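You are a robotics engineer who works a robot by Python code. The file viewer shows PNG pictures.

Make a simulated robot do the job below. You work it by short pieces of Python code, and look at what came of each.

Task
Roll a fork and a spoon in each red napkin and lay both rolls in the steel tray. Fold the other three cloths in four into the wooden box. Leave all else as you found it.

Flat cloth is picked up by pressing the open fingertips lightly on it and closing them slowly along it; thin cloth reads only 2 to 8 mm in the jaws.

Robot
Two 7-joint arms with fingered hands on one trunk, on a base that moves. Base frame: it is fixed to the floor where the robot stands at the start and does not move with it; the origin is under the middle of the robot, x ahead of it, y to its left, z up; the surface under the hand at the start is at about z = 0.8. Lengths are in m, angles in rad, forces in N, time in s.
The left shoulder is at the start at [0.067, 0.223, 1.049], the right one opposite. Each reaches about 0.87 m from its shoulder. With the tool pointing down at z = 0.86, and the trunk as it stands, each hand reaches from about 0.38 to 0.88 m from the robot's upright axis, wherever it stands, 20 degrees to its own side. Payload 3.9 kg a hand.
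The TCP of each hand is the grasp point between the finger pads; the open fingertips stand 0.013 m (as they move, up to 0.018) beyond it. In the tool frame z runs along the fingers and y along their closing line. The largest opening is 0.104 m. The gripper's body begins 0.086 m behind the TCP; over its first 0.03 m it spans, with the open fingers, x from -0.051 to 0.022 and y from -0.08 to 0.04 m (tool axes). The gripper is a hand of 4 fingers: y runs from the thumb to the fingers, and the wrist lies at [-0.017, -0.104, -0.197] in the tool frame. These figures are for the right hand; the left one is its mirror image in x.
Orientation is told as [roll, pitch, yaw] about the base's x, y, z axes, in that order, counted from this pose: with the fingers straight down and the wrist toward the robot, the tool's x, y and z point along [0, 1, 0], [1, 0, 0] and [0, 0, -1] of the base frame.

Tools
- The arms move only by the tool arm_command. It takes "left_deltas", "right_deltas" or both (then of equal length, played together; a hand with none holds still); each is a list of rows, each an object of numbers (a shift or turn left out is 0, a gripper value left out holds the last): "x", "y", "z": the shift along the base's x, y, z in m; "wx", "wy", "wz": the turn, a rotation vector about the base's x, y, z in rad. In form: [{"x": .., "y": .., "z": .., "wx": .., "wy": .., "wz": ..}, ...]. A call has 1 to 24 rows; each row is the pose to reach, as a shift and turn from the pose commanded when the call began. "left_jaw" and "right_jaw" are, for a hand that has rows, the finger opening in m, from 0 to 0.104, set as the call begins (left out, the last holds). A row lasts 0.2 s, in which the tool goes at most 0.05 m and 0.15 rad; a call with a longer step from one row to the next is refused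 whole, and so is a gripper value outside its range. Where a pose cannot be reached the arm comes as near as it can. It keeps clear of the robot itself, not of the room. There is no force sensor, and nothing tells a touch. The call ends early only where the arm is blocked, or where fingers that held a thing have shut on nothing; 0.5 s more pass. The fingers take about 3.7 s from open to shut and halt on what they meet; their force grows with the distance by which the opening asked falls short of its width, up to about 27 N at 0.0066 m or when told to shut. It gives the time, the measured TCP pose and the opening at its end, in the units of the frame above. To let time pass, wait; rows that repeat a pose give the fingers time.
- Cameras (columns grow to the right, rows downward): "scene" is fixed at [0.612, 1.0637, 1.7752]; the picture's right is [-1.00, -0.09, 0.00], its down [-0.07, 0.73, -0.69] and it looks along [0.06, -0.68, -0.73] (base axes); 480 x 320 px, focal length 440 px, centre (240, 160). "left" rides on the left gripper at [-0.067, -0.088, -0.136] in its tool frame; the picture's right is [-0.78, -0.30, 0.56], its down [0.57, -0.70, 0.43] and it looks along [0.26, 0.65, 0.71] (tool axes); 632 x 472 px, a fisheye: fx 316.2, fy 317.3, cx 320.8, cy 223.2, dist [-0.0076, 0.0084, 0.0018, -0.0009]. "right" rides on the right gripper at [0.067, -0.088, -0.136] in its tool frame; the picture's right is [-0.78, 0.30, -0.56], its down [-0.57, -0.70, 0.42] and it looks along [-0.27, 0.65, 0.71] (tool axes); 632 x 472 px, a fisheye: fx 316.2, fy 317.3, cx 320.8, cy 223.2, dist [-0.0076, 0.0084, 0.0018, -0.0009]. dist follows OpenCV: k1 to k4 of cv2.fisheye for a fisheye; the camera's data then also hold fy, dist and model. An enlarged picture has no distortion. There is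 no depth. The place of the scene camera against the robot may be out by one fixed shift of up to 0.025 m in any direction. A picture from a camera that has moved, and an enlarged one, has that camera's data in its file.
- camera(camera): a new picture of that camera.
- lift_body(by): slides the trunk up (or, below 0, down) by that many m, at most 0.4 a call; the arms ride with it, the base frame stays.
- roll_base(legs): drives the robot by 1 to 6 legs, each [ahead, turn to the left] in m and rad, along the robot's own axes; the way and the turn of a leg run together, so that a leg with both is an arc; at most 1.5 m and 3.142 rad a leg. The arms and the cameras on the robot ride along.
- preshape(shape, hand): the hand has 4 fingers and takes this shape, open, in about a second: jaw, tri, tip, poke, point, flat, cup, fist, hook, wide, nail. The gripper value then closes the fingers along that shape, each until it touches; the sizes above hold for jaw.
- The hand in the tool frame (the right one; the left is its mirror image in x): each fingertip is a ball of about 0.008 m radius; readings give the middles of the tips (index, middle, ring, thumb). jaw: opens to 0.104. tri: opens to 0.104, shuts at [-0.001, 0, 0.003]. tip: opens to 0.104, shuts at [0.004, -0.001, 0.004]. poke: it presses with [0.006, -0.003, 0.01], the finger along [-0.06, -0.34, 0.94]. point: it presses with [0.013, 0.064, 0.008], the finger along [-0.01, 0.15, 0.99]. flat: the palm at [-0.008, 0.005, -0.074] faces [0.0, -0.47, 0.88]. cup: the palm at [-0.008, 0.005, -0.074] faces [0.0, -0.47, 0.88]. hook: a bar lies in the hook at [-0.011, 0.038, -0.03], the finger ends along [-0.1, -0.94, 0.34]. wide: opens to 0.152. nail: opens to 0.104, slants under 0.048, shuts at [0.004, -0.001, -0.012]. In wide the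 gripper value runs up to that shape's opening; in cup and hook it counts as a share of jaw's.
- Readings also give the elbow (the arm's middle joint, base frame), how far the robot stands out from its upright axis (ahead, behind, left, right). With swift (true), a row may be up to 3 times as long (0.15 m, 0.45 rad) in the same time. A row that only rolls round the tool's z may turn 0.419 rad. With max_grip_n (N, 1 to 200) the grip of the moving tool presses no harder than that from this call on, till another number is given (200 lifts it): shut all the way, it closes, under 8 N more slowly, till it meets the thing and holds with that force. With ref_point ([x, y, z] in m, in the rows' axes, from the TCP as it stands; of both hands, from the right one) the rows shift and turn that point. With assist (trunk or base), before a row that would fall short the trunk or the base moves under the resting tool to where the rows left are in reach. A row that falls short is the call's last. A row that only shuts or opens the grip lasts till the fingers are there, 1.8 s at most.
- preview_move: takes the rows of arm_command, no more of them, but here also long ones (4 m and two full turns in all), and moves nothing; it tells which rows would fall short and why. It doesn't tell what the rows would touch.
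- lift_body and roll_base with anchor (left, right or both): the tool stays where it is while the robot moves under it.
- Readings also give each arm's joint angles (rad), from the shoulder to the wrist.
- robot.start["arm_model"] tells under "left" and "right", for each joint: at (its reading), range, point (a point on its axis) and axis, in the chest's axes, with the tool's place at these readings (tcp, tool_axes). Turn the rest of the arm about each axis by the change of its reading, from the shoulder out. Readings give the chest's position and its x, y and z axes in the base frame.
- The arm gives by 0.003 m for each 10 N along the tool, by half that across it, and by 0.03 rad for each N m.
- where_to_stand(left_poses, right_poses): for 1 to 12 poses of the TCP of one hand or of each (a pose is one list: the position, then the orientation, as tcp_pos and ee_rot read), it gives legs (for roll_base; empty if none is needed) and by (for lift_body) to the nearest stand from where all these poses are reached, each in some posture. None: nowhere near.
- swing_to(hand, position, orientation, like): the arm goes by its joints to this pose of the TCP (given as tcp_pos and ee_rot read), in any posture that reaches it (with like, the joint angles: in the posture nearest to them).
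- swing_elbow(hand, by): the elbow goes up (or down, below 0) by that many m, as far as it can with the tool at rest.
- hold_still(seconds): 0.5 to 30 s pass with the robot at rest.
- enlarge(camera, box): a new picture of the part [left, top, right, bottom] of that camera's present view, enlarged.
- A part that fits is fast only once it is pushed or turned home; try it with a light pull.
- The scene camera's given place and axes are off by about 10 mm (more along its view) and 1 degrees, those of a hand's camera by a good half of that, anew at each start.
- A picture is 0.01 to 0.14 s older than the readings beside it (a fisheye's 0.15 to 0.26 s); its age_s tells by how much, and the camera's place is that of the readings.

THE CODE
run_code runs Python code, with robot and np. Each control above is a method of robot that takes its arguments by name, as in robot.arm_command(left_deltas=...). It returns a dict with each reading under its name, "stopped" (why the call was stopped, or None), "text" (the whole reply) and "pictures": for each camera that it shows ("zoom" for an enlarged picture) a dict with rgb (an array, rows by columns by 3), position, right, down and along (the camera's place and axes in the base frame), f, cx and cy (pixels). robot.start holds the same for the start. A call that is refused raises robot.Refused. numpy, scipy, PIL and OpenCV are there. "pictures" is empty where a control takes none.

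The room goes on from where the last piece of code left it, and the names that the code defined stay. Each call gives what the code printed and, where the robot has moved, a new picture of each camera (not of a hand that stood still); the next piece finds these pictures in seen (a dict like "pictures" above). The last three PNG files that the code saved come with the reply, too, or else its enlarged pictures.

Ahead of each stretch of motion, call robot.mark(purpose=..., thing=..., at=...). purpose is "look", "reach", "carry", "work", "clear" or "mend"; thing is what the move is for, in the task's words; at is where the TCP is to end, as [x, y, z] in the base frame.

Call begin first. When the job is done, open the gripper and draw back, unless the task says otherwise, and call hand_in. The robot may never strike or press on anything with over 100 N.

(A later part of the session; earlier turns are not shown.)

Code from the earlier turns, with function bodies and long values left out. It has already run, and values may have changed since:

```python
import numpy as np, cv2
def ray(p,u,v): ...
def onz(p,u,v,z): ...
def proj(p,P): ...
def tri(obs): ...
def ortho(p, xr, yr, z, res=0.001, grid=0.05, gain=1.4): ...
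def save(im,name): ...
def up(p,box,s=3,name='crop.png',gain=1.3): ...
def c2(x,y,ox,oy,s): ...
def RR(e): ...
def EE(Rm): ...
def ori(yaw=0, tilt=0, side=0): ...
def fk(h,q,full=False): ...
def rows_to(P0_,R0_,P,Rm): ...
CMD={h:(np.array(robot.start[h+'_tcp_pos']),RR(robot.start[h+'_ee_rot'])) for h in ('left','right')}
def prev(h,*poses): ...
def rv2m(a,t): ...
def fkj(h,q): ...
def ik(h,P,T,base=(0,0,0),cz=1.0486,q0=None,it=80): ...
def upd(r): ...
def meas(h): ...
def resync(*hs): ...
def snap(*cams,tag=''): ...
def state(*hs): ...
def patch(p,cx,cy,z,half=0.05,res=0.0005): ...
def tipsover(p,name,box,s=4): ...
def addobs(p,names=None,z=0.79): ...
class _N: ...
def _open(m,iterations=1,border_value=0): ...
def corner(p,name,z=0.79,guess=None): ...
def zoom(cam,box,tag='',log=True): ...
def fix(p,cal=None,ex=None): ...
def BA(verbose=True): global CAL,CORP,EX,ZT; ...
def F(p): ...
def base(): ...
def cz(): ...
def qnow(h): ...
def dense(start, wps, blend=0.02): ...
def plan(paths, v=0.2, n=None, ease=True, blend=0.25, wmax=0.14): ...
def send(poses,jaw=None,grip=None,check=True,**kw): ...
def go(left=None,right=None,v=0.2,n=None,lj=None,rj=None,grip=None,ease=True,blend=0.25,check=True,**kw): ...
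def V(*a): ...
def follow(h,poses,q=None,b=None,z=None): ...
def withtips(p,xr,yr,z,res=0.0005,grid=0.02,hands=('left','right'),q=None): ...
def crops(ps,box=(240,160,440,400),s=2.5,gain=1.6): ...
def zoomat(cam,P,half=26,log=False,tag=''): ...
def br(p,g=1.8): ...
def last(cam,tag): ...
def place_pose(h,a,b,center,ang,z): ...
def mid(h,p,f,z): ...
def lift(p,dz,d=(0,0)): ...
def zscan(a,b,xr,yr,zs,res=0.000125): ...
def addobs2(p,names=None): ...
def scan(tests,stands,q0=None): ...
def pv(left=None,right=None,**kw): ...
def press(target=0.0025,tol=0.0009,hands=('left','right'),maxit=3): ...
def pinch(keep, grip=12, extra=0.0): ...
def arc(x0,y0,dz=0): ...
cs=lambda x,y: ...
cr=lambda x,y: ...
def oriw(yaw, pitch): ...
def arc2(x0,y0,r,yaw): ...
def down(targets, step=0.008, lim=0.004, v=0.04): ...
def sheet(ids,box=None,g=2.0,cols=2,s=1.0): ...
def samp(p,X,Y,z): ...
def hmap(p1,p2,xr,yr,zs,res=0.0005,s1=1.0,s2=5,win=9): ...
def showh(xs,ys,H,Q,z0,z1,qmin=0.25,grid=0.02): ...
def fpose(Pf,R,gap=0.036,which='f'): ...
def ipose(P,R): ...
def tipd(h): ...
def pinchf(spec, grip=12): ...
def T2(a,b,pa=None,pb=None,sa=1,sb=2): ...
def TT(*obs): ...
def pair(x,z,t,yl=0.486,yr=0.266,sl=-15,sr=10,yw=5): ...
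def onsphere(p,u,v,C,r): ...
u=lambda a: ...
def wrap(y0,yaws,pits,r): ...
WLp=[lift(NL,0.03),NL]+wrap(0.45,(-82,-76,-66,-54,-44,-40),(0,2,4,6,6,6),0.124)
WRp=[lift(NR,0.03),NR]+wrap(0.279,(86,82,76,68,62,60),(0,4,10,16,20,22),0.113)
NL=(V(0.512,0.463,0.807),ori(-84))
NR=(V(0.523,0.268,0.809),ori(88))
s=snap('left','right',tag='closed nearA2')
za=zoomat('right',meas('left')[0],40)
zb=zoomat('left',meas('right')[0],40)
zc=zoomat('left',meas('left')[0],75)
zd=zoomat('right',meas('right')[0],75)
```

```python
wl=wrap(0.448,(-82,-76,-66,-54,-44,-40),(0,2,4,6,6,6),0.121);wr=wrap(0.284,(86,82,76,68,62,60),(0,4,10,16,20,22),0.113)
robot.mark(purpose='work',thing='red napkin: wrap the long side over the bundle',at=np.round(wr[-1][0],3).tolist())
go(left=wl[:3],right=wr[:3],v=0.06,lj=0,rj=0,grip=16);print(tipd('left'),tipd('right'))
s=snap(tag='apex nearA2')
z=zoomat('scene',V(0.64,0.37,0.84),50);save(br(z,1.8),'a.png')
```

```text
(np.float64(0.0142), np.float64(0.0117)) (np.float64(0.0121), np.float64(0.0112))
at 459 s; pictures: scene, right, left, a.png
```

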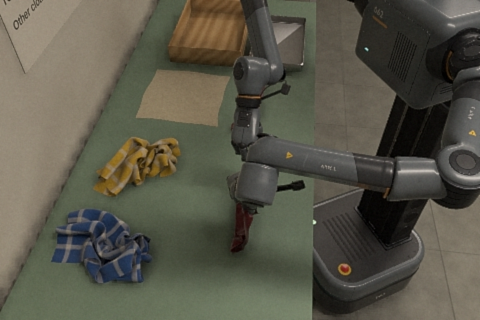

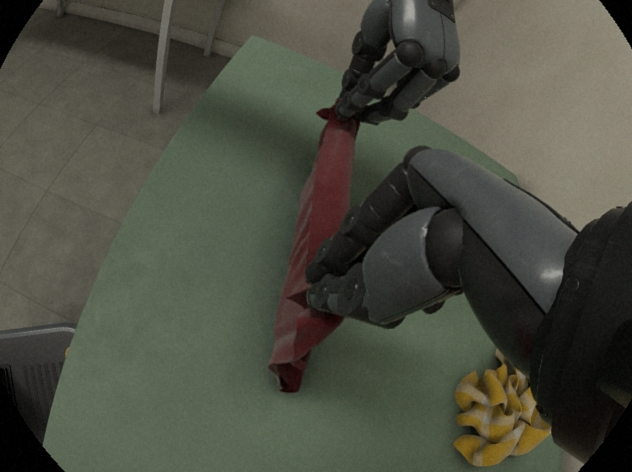

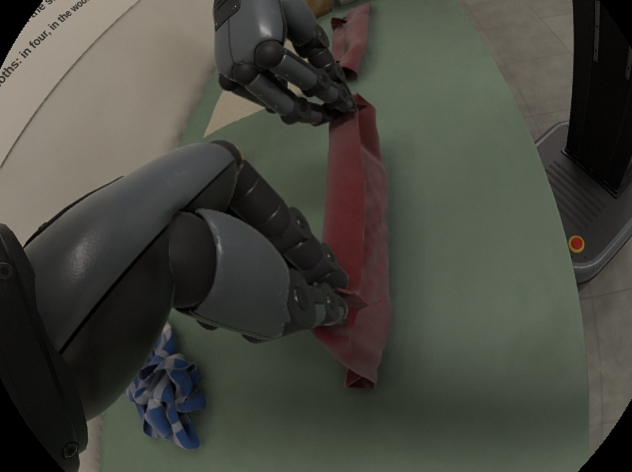

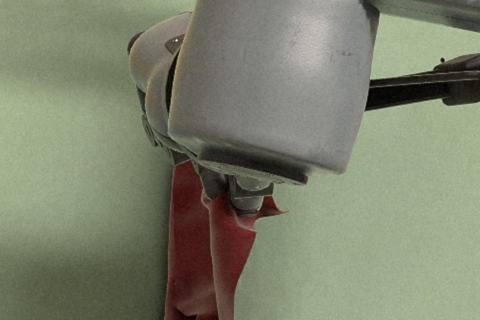

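```python
wl=wrap(0.448,(-82,-76,-66,-42,-24,-18),(0,2,4,10,14,14),0.118);wr=wrap(0.284,(86,82,76,48,26,18),(0,4,10,15,18,18),0.113)
go(left=wl[3:5],right=wr[3:5],v=0.06);print(tipd('left'),tipd('right'))
s=snap(tag='over nearA2')
za=zoomat('right',meas('left')[0]+V(-0.02,-0.03,-0.02),100);zb=zoomat('left',meas('right')[0]+V(-0.02,0.03,-0.02),100)
save(np.hstack([br(za,2.6),br(zb,2.2)]),'b.png')
```

```text
(np.float64(0.0142), np.float64(0.0117)) (np.float64(0.0121), np.float64(0.0112))
at 462 s; pictures: scene, right, left, b.png
```

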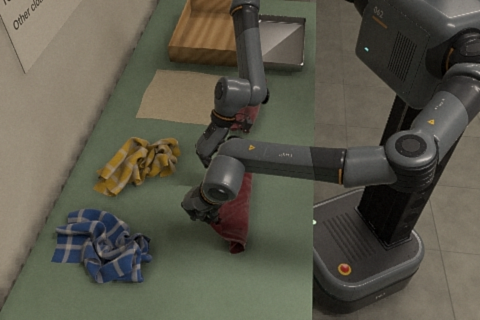

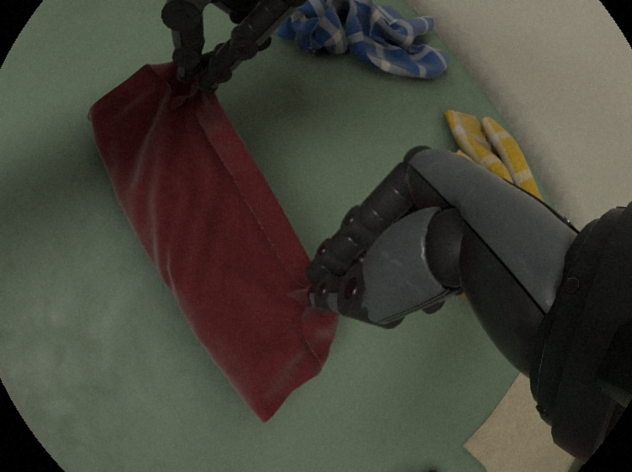

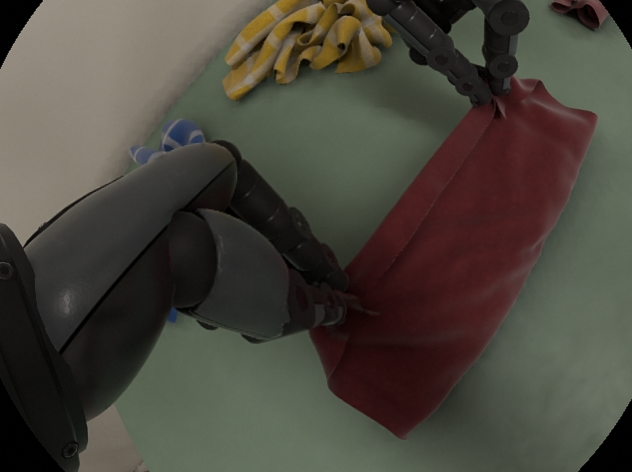

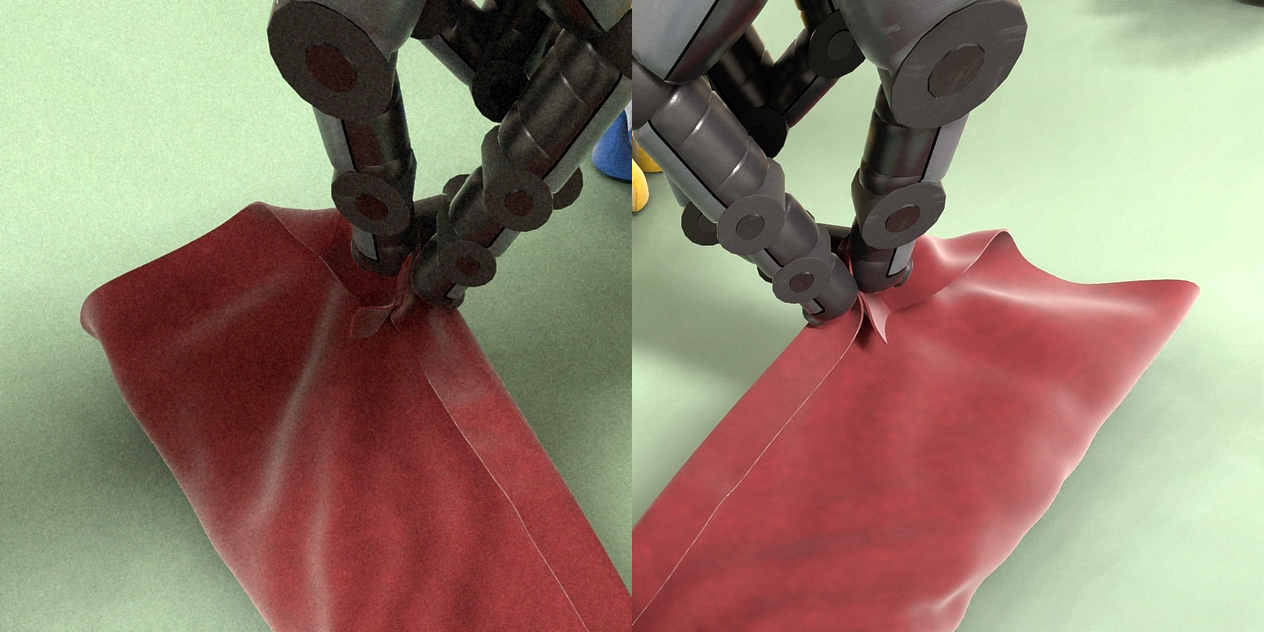

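```python
eL=(V(0.742,0.449,0.821),oriw(-12,14));eR=(V(0.738,0.283,0.822),oriw(12,16))
go(left=[(V(0.741,0.449,0.845),oriw(-16,14)),eL],right=[(V(0.736,0.283,0.845),oriw(16,17)),eR],v=0.06)
robot.mark(purpose='clear',thing='red napkin',at=[0.70,0.26,0.89])
go(left=eL,right=eR,n=1,lj=0.018,rj=0.018)
go(left=[lift(eL,0.022,(0.008,0.012)),(V(0.70,0.58,0.91),ori(5,0))],right=[lift(eR,0.022,(0.008,-0.012)),(V(0.68,0.26,0.90),ori(0,0))],v=[0.07,0.15])
s=snap(tag='A2 wrapped')
save(np.clip(np.vstack([withtips(s['left'],(0.60,0.78),(0.19,0.54),0.808,q=fix(s['left']),res=0.0004,hands=()),withtips(s['right'],(0.60,0.78),(0.19,0.54),0.808,q=fix(s['right']),res=0.0004,hands=())])*1.5,0,255).astype(np.uint8),'b.png')
z=zoomat('scene',V(0.68,0.40,0.81),45);save(cv2.resize(br(z,1.9),None,fx=2,fy=2),'a.png')
```

```text
at 466 s; pictures: scene, right, left, b.png, a.png
```

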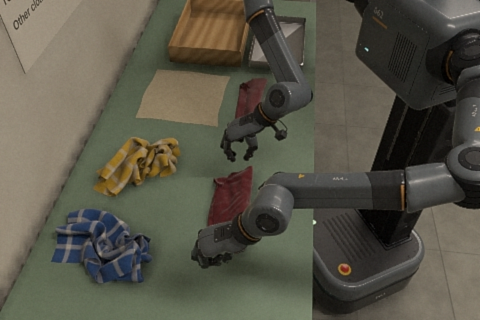

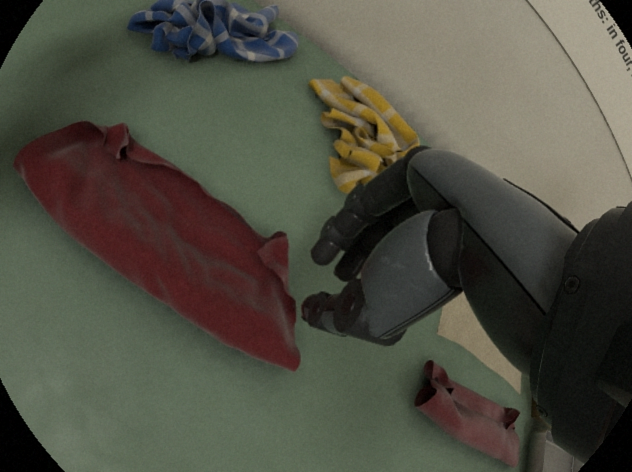

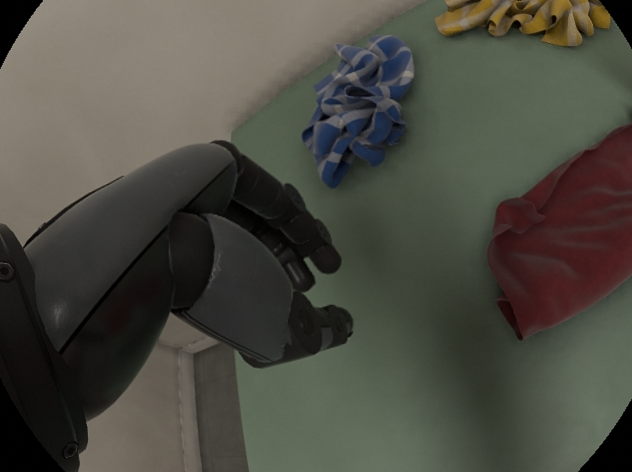

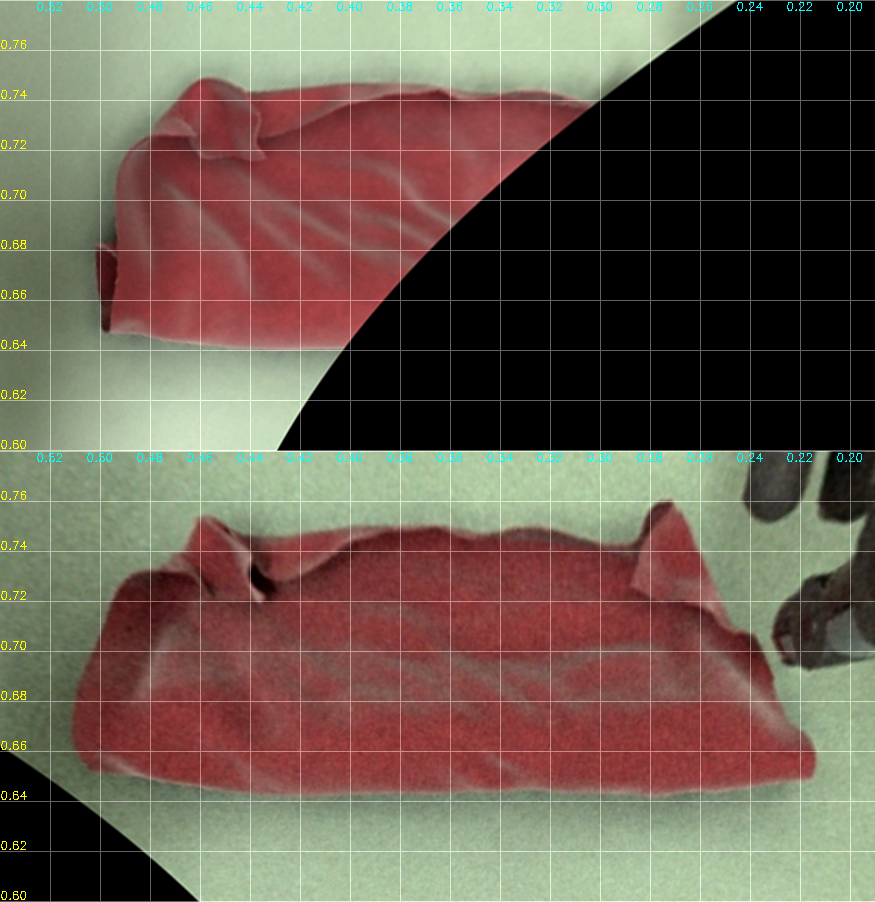

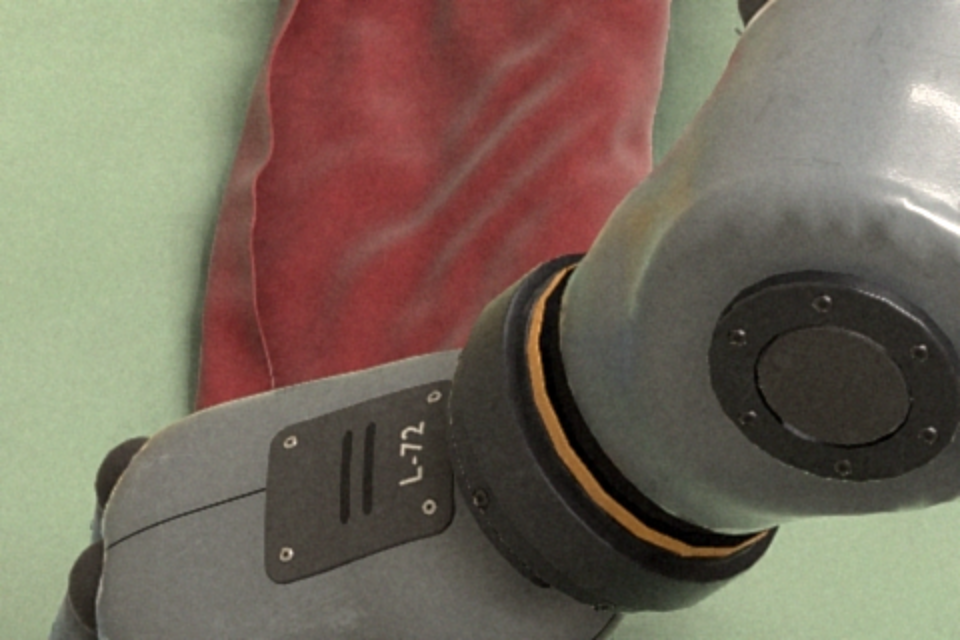

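```python
GA=fpose(V(0.695,0.36,0.8062),ori(0,-18),gap=0.05)
print(GA[0]);follow('right',[lift(GA,0.03),GA,lift(GA,0.1)])
robot.mark(purpose='reach',thing='red napkin roll, at its middle',at=np.round(GA[0],3).tolist())
upd(robot.preshape(shape='jaw',hand='right'))
go(right=[(V(0.67,0.335,0.88),ori(0,-12)),lift(GA,0.028)],rj=0.05,n=8);state('right')
s=snap('right','left',tag='pre grip A2')
save(np.clip(withtips(s['right'],(0.60,0.78),(0.24,0.54),0.81,q=fix(s['right']),res=0.0004,hands=('right',))*1.5,0,255).astype(np.uint8),'b.png')
```

```text
[0.6649 0.36   0.8202]
right [0.665 0.36  0.85 ] e0.000 m0.63 [ 1.35  0.39 -1.55  1.48  1.08 -1.38  1.97] elb [0.65 0.   1.16]
right [0.665 0.36  0.82 ] e0.000 m0.62 [ 1.24  0.34 -1.5   1.42  0.97 -1.39  1.93] elb [0.64 0.   1.13]
right [0.665 0.36  0.92 ] e0.000 m0.58 [ 1.5   0.46 -1.53  1.59  1.23 -1.43  1.98] elb [ 0.66 -0.    1.21]
t 469.5 stopped None base [0.2075, 0.0272, 0.502] chest z 1.2119
right pos [0.665, 0.3598, 0.8479] err [ 0.0001 -0.0002 -0.0003] rot [0.002, 0.311, 0.003] gap 0.0496 q [1.473, 0.386, -1.707, 1.492, 1.199, -1.251, 2.03] elb [0.646, 0.015, 1.197]
   tips [[0.0091, 0.0326, 0.0039], [-0.0106, 0.0333, 0.0042], [-0.0316, 0.0336, -0.0006], [-0.0002, -0.0345, 0.0026]]
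at 469 s; pictures: scene, right, b.png
```

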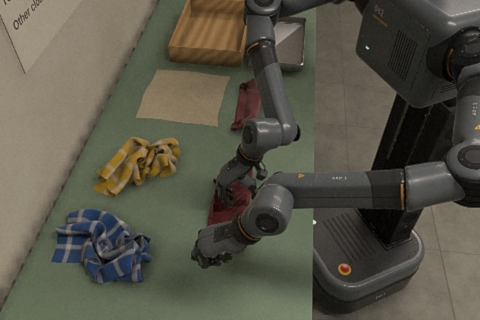

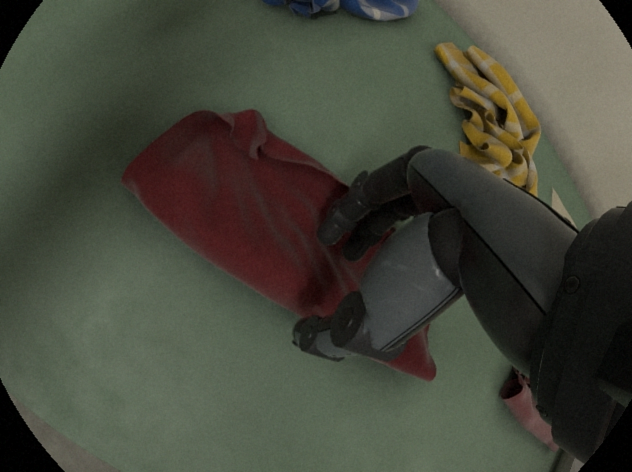

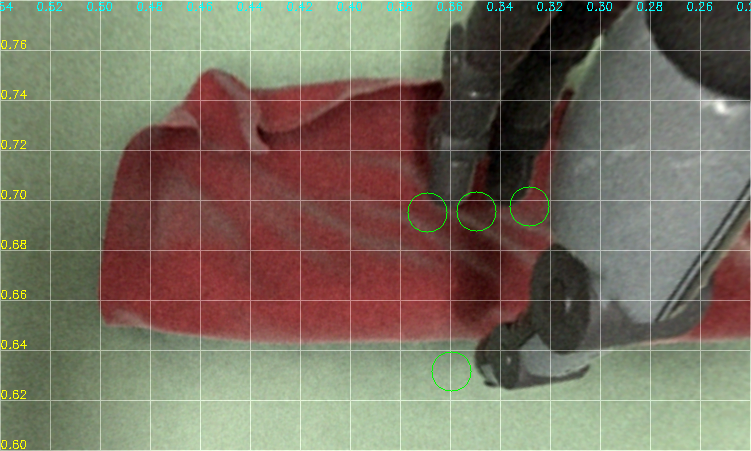

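```python
GA=fpose(V(0.697,0.36,0.8062),ori(0,-18),gap=0.05)
down({'right':GA},step=0.014,lim=0.003,v=0.06);state('right')
Pf=CMD['right'][0]+CMD['right'][1]@V(0,0.033,0.004)
N=9;rows=[]
for k in range(1,N+1):
    g=max(0.010,0.05-0.0056*k);f=(0.05-g)/0.04
    rows.append(fpose(Pf+V(-0.016*f,0,0),ori(0,-18),gap=g))
send({'right':rows},{'right':0},9);state('right');print(tipd('right'))
s=snap('right','left',tag='grip A2')
```

```text
t 471.1 stopped None base [0.2075, 0.0272, 0.502] chest z 1.212
right pos [0.6674, 0.3599, 0.8214] err [ 0.0005 -0.0001  0.0012] rot [0.002, 0.311, 0.002] gap 0.0492 q [1.429, 0.349, -1.73, 1.433, 1.166, -1.216, 2.023] elb [0.641, 0.019, 1.1809]
   tips [[0.0091, 0.0326, 0.0039], [-0.0106, 0.0333, 0.0042], [-0.0316, 0.0336, -0.0006], [-0.0002, -0.0345, 0.0026]]
t 475.2 stopped None base [0.2075, 0.0272, 0.502] chest z 1.2119
right pos [0.6699, 0.3605, 0.8182] err [0.     0.0005 0.0042] rot [0.005, 0.312, 0.004] gap 0.0 q [1.422, 0.342, -1.73, 1.412, 1.166, -1.208, 2.011] elb [0.6399, 0.0201, 1.1782]
   tips [[0.007, 0.0047, 0.0047], [-0.0107, 0.0022, 0.0045], [-0.0286, 0.0008, 0.0002], [0.0002, -0.0142, 0.0035]]
(np.float64(0.0189), np.float64(0.0164))
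at 475 s; pictures: scene, right
```

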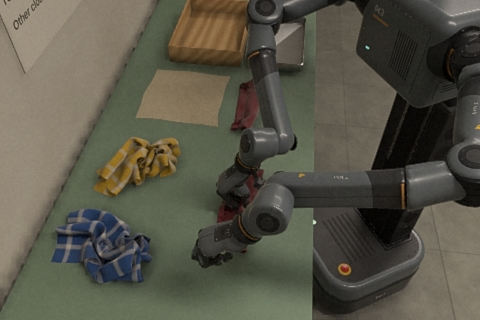

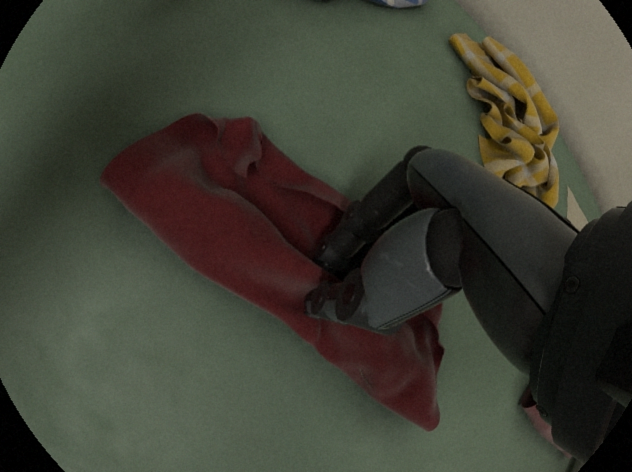

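```python
za=zoom('right',[200,180,420,400]);zb=zoomat('left',V(0.67,0.46,0.81),75)
save(np.hstack([br(za,3),br(zb,2.6)]),'b.png');save(br(s['left'],2),'l.png')
save(np.clip(withtips(s['right'],(0.60,0.78),(0.20,0.54),0.81,q=fix(s['right']),res=0.0004,hands=('right',))*1.7,0,255).astype(np.uint8),'c.png')
```

```text
at 475 s; pictures: b.png, l.png, c.png
```

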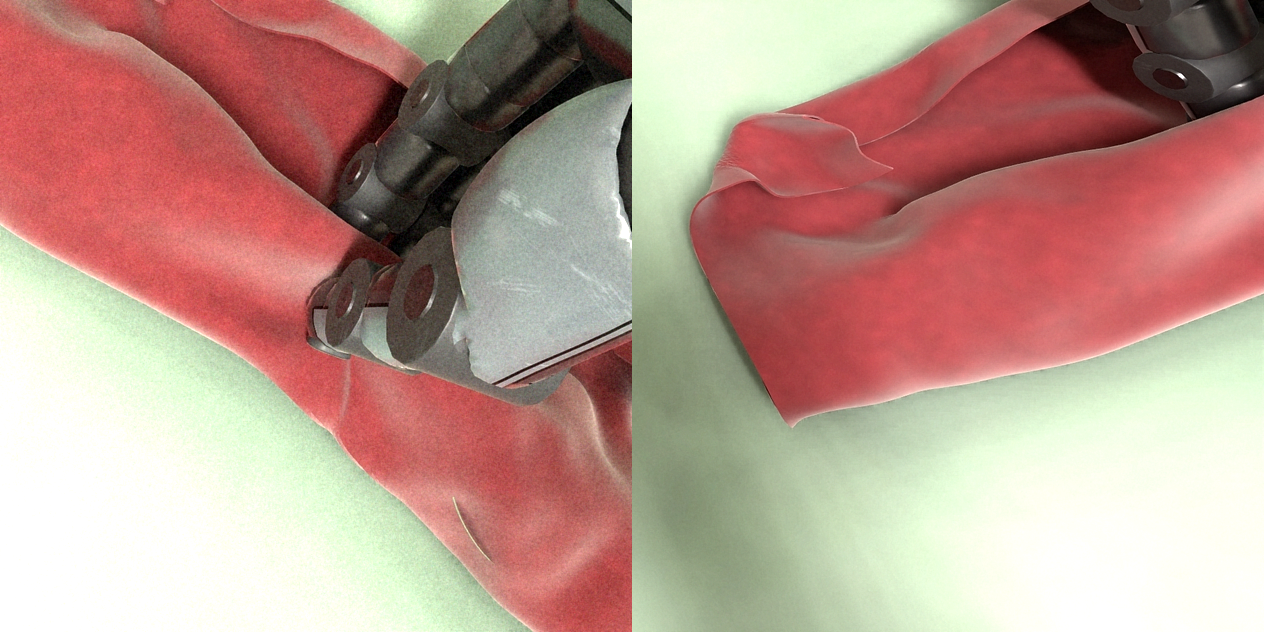

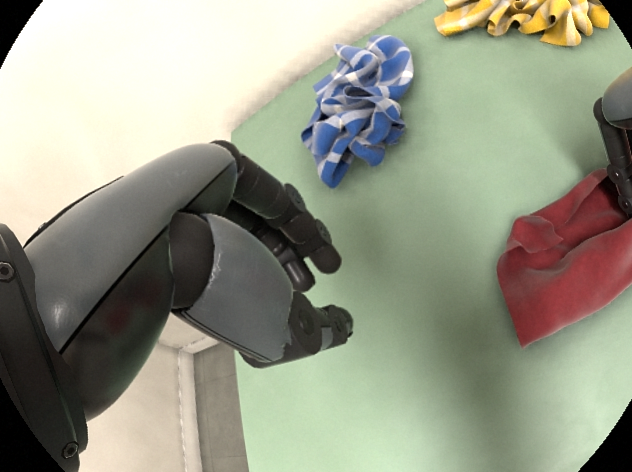

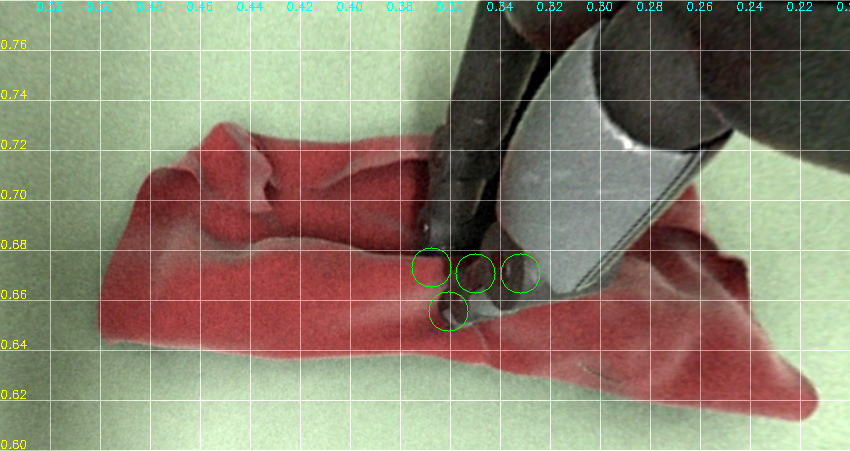

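```python
P0=CMD['right'][0]
robot.mark(purpose='carry',thing='red napkin roll into the steel tray',at=[0.62,-0.455,0.82])
go(right=[(P0+V(-0.006,0,0.02),ori(0,-12)),(P0+V(-0.015,0,0.075),ori(0,0))],v=[0.03,0.05],grip=11);state('right');print(tipd('right'))
s=snap(tag='lift A3')
zb=zoomat('left',V(0.655,0.46,0.87),75);z=zoomat('scene',V(0.655,0.38,0.87),45)
save(br(zb,2.6),'b.png');save(br(z,2),'a.png')
```

```text
t 477.9 stopped None base [0.2075, 0.0272, 0.502] chest z 1.2084
right pos [0.6549, 0.3597, 0.889] err [ 0.     -0.0003 -0.    ] rot [0.002, -0.002, 0.002] gap 0.0 q [1.607, 0.354, -1.798, 1.665, 1.023, -1.435, 2.293] elb [0.638, 0.033, 1.2289]
   tips [[0.007, 0.0047, 0.0047], [-0.0107, 0.0022, 0.0045], [-0.0286, 0.0008, 0.0002], [0.0008, -0.0141, 0.0043]]
(np.float64(0.0188), np.float64(0.0163))
at 478 s; pictures: scene, right, b.png, a.png
```

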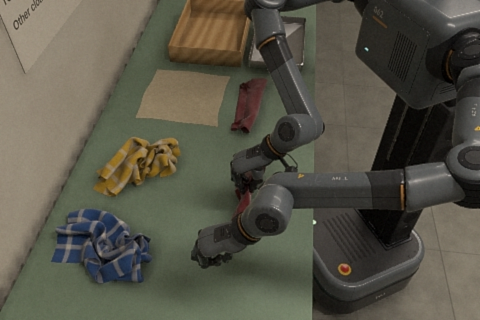

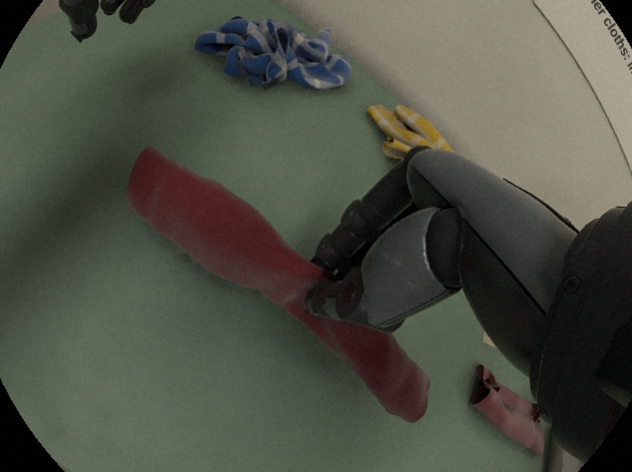

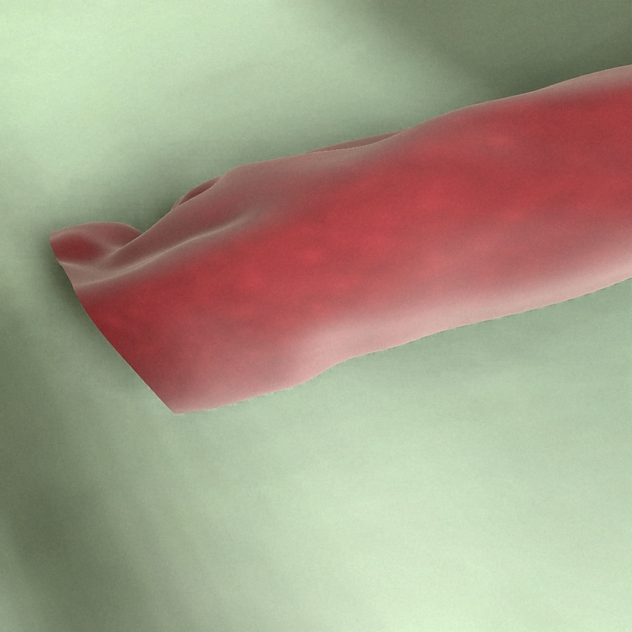

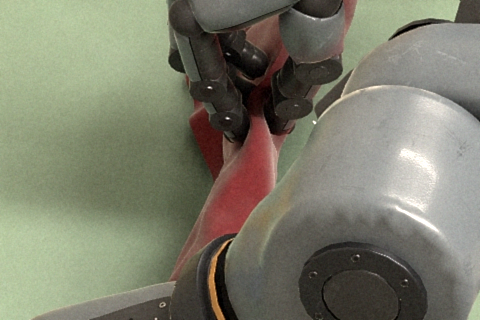

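```python
zr=zoom('right',[100,120,260,280]);zq=zoom('right',[320,310,450,440])
save(np.hstack([br(zr,3),br(zq,3)]),'b.png');save(br(s['left'],2),'l.png')
print(fix(zb)['position'],fix(zr)['position'])
for z in (0.84,0.86,0.88): 
    X=onz(fix(zb),175,412,z);print(np.round(X,3),np.round(proj(fix(zr),X)))
for z in (0.80,0.82,0.84,0.86): 
    X=onz(fix(zb),52,236,z);print(np.round(X,3),np.round(proj(fix(zr),X)))
```

```text
[0.6265 0.5136 1.042 ] [0.5614 0.4278 1.029 ]
[0.642 0.49  0.84 ] [123. 345.]
[0.641 0.492 0.86 ] [104. 286.]
[0.639 0.495 0.88 ] [ 81. 215.]
[0.708 0.483 0.8  ] [342. 270.]
[0.701 0.485 0.82 ] [330. 236.]
[0.694 0.488 0.84 ] [316. 197.]
[0.688 0.49  0.86 ] [299. 149.]
at 480 s; pictures: b.png, l.png
```

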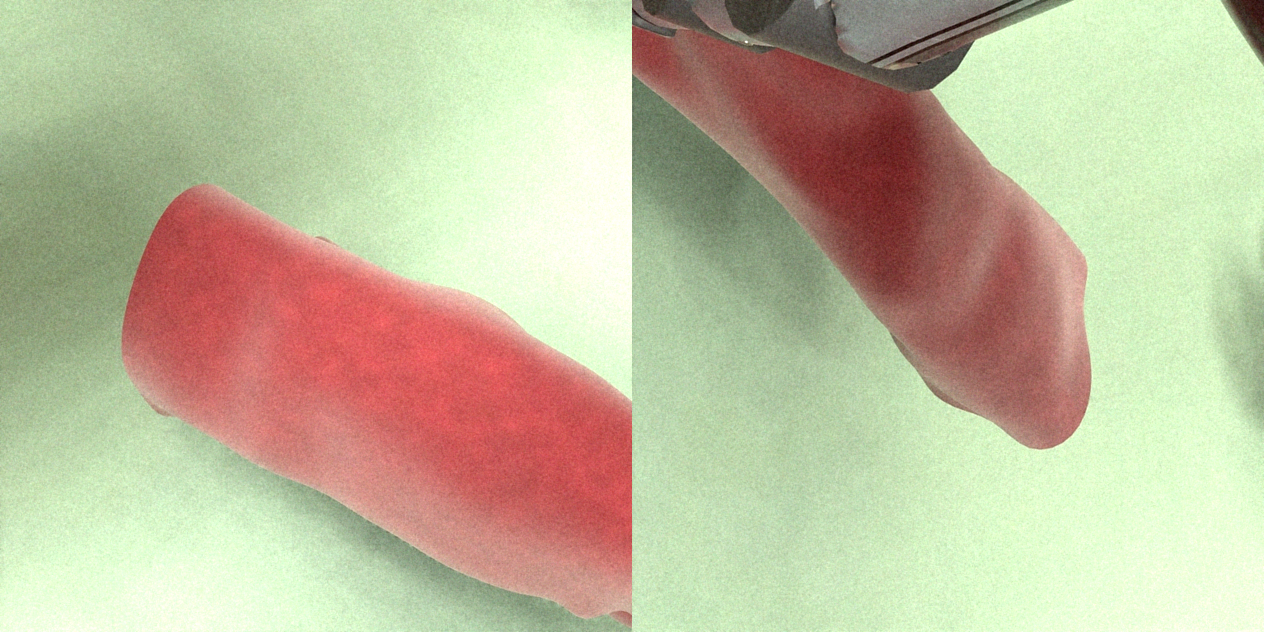

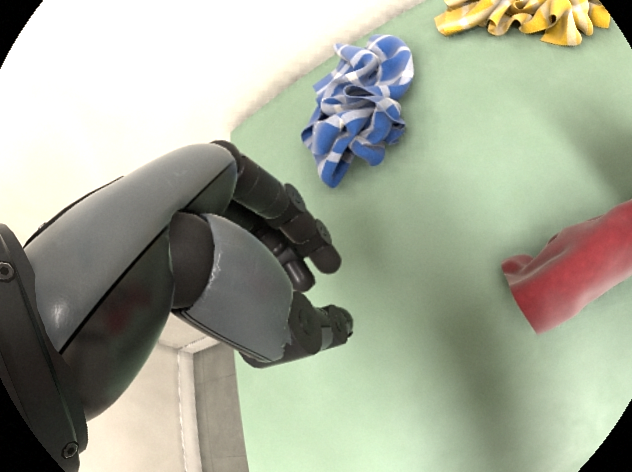

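```python
go(right=(V(0.645,0.33,0.935),ori(12,0,6)),left=(V(0.64,0.58,0.94),ori(15,0)),v=0.08);print(tipd('right'))
upd(robot.roll_base(legs=[[-0.04,-0.75]]));resync();state();print(tipd('right'))
s=snap(tag='carry A3')
z=zoomat('scene',meas('right')[0]+V(0,0,-0.03),45);save(cv2.resize(br(z,2),None,fx=2,fy=2),'a.png')
```

```text
(np.float64(0.0155), np.float64(0.0157))
t 484.1 stopped None base [0.167, 0.0238, -0.262] chest z 1.2073
left pos [0.8614, 0.1267, 0.9398] err [0. 0. 0.] rot [0.002, 0.003, -0.5] gap 0.0178 q [1.063, 1.353, -1.295, 1.827, 1.093, -0.726, 0.71] elb [0.519, 0.4162, 1.2159]
   tips [[-0.0074, 0.0179, 0.0034], [0.0106, 0.0172, 0.0022], [0.0298, -0.0075, -0.0532], [0.0002, -0.0179, 0.0029]]
right pos [0.6925, -0.0587, 0.9354] err [0. 0. 0.] rot [0.107, -0.002, -0.553] gap 0.0 q [1.658, 0.627, -1.799, 2.002, 0.876, -1.314, 2.264] elb [0.4581, -0.335, 1.2649]
   tips [[0.0072, 0.002, 0.0034], [-0.0107, 0.0022, 0.0045], [-0.0286, 0.0008, 0.0002], [-0.0005, -0.0135, 0.0032]]
(np.float64(0.0155), np.float64(0.0157))
at 484 s; pictures: scene, right, left, a.png
```

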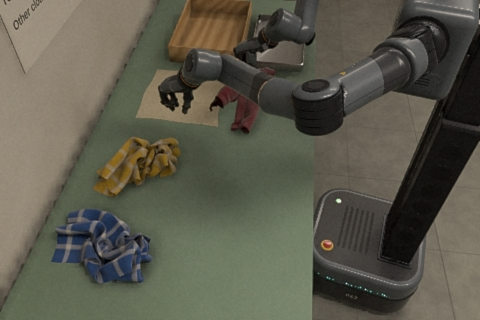

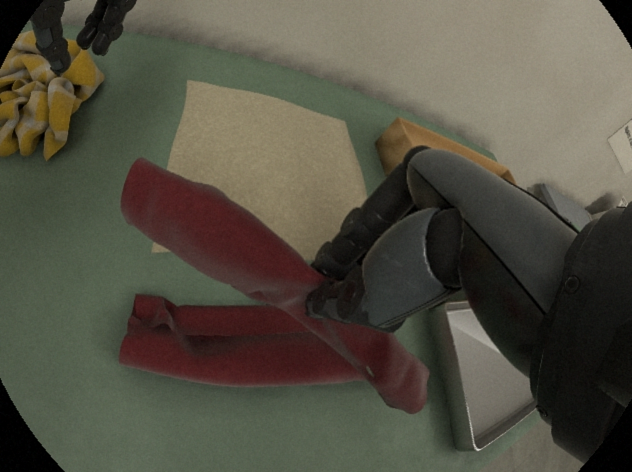

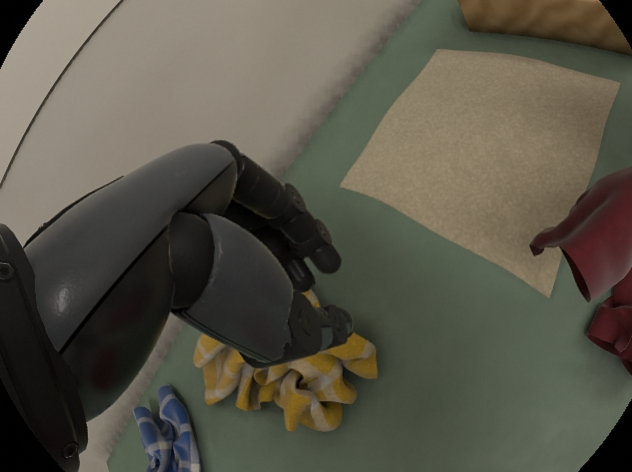

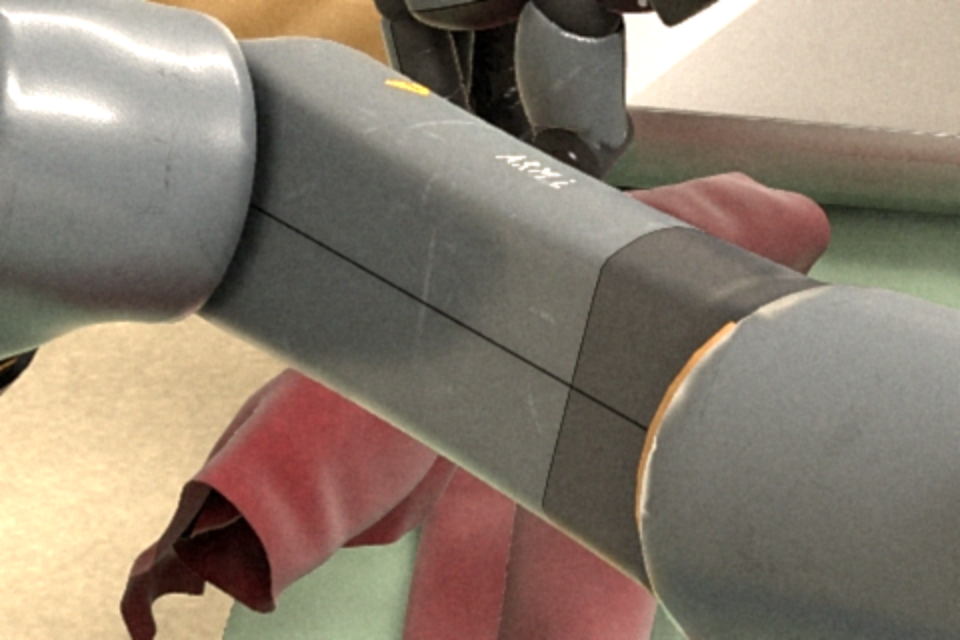

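```python
pr=[(V(0.635,-0.22,0.935),ori(-14,0,6)),(V(0.612,-0.40,0.93),ori(-3,0,6)),(V(0.607,-0.452,0.895),ori(-2,0,6))]
pl=[(V(0.78,0.22,0.935),ori(-18,0)),(V(0.70,0.31,0.925),ori(-8,0)),(V(0.68,0.33,0.92),ori(-5,0))]
follow('right',pr);follow('left',pl)
go(right=pr,left=pl,v=[0.16,0.16,0.1]);state('right');print(tipd('right'))
s=snap(tag='over tray A3')
z=zoomat('scene',V(0.61,-0.38,0.85),36,log=True);save(cv2.resize(br(z,2),None,fx=2,fy=2,interpolation=cv2.INTER_CUBIC),'a.png')
save(np.clip(np.vstack([withtips(s['right'],(0.52,0.72),(-0.64,-0.26),zz,q=fix(s['right']),res=0.0005,hands=('right',)) for zz in (0.825,0.865)])*1.6,0,255).astype(np.uint8),'c.png')
```

```text
right [ 0.635 -0.22   0.935] e0.000 m0.19 [ 1.07  1.27 -1.42  2.32  0.58 -1.09  1.6 ] elb [ 0.29 -0.48  1.2 ]
right [ 0.612 -0.4    0.93 ] e0.000 m0.34 [ 0.85  1.68 -1.25  2.18  1.01 -0.55  0.88] elb [ 0.18 -0.5   1.25]
right [ 0.607 -0.452  0.895] e0.000 m0.49 [ 0.7   1.65 -1.16  2.03  1.16 -0.46  0.64] elb [ 0.18 -0.5   1.24]
left [0.78  0.22  0.935] e0.000 m0.35 [ 0.73  1.73 -1.14  2.16  0.88 -0.64  1.02] elb [0.43 0.47 1.26]
left [0.7   0.31  0.925] e0.000 m0.19 [ 0.43  2.13 -1.17  2.33  0.42 -0.36  1.58] elb [0.36 0.47 1.34]
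left [0.68 0.33 0.92] e0.000 m0.18 [ 0.45  2.19 -1.29  2.33  0.22 -0.32  1.78] elb [0.35 0.47 1.35]
t 490.7 stopped None base [0.167, 0.0238, -0.262] chest z 1.2083
right pos [0.607, -0.4523, 0.8953] err [ 0.     -0.0003  0.0003] rot [0.1, -0.002, -0.04] gap 0.0 q [1.522, 1.658, -2.136, 2.016, 0.979, -0.243, 0.909] elb [0.2118, -0.4921, 1.2899]
   tips [[0.0072, 0.002, 0.0034], [-0.0107, 0.0022, 0.0045], [-0.0286, 0.0008, 0.0002], [-0.0005, -0.0135, 0.0032]]
(np.float64(0.0155), np.float64(0.0157))
at 491 s; pictures: scene, right, left, a.png, c.png
```

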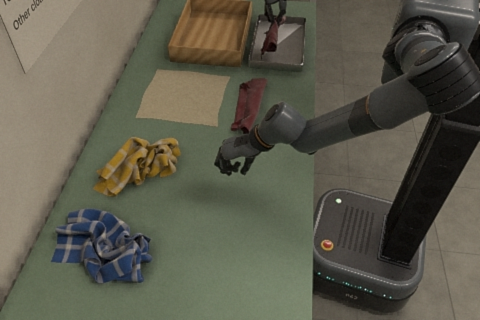

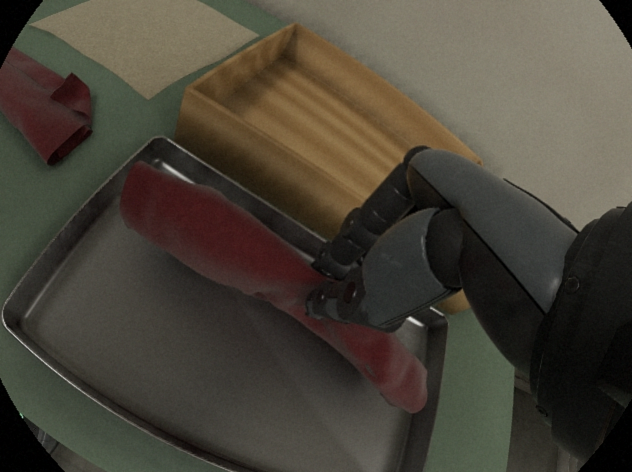

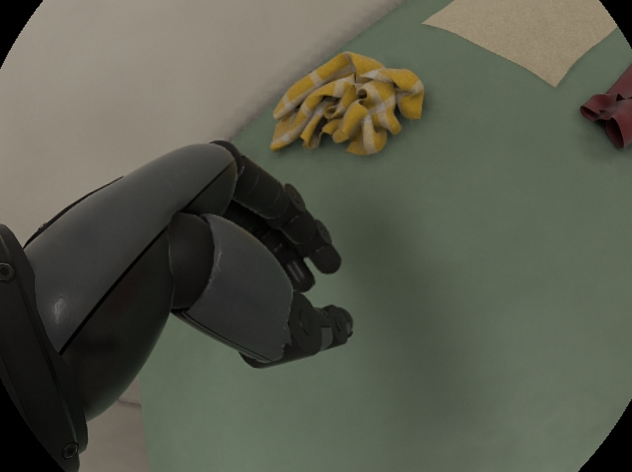

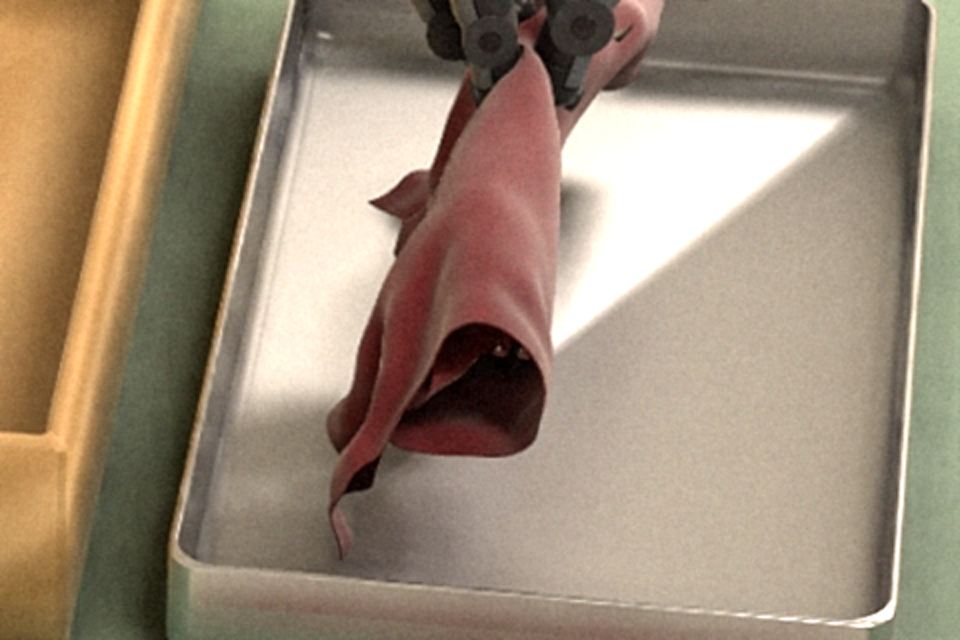

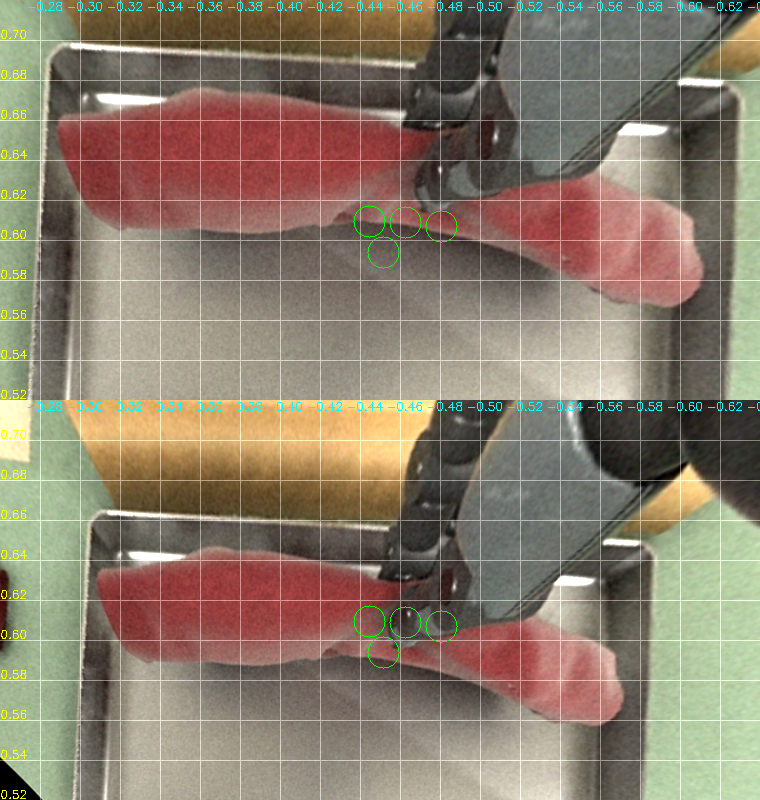

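```python
pr=[(V(0.583,-0.454,0.885),ori(3,0,5)),(V(0.583,-0.454,0.860),ori(4,0,4)),(V(0.615,-0.455,0.850),ori(4,0,2)),(V(0.641,-0.456,0.830),ori(4,0,0))]
fl=[(V(0.634,-0.456,0.826),ori(3,20,0)),(V(0.620,-0.455,0.822),ori(2,42,0))]
follow('right',pr+fl);pv(right=pr+fl,v=0.06)
go(right=pr,v=[0.07,0.05,0.05,0.05]);state('right');print(tipd('right'))
s=snap(tag='lay A3')
z=zoomat('scene',V(0.61,-0.38,0.83),36,log=True);save(cv2.resize(br(z,2),None,fx=2,fy=2,interpolation=cv2.INTER_CUBIC),'a.png')
save(np.clip(withtips(s['right'],(0.52,0.72),(-0.64,-0.26),0.812,q=fix(s['right']),res=0.0004,hands=('right',))*1.6,0,255).astype(np.uint8),'c.png')
```

```text
right [ 0.583 -0.454  0.885] e0.000 m0.45 [ 0.91  1.72 -1.44  2.06  1.21 -0.34  0.52] elb [ 0.18 -0.5   1.26]
right [ 0.583 -0.454  0.86 ] e0.000 m0.49 [ 0.68  1.66 -1.25  2.02  1.13 -0.35  0.53] elb [ 0.18 -0.5   1.23]
right [ 0.615 -0.455  0.85 ] e0.000 m0.59 [ 0.62  1.52 -1.13  1.92  1.08 -0.45  0.51] elb [ 0.2 -0.5  1.2]
right [ 0.641 -0.456  0.83 ] e0.000 m0.70 [ 0.59  1.38 -1.07  1.81  1.   -0.51  0.49] elb [ 0.21 -0.5   1.17]
right [ 0.634 -0.456  0.826] e0.000 m0.74 [ 0.06  1.24 -0.65  1.78  0.28 -0.18  0.87] elb [ 0.14 -0.48  1.1 ]
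right [ 0.62  -0.455  0.822] e0.000 m0.87 [-0.23  0.75 -0.25  1.64 -0.04  0.19  0.69] elb [ 0.09 -0.39  0.99]
17 every row is in reach
t 497.0 stopped None base [0.167, 0.0238, -0.262] chest z 1.2083
right pos [0.6407, -0.4564, 0.8303] err [-0.0003 -0.0004  0.0003] rot [-0.002, 0.0, 0.068] gap 0.0 q [1.234, 1.447, -1.936, 1.785, 0.738, -0.201, 0.995] elb [0.2599, -0.4928, 1.241]
   tips [[0.0062, 0.0024, 0.0044], [-0.0117, 0.0025, 0.0051], [-0.0286, 0.0008, 0.0002], [-0.0007, -0.0136, 0.0045]]
(np.float64(0.016), np.float64(0.0161))
at 497 s; pictures: scene, right, a.png, c.png
```

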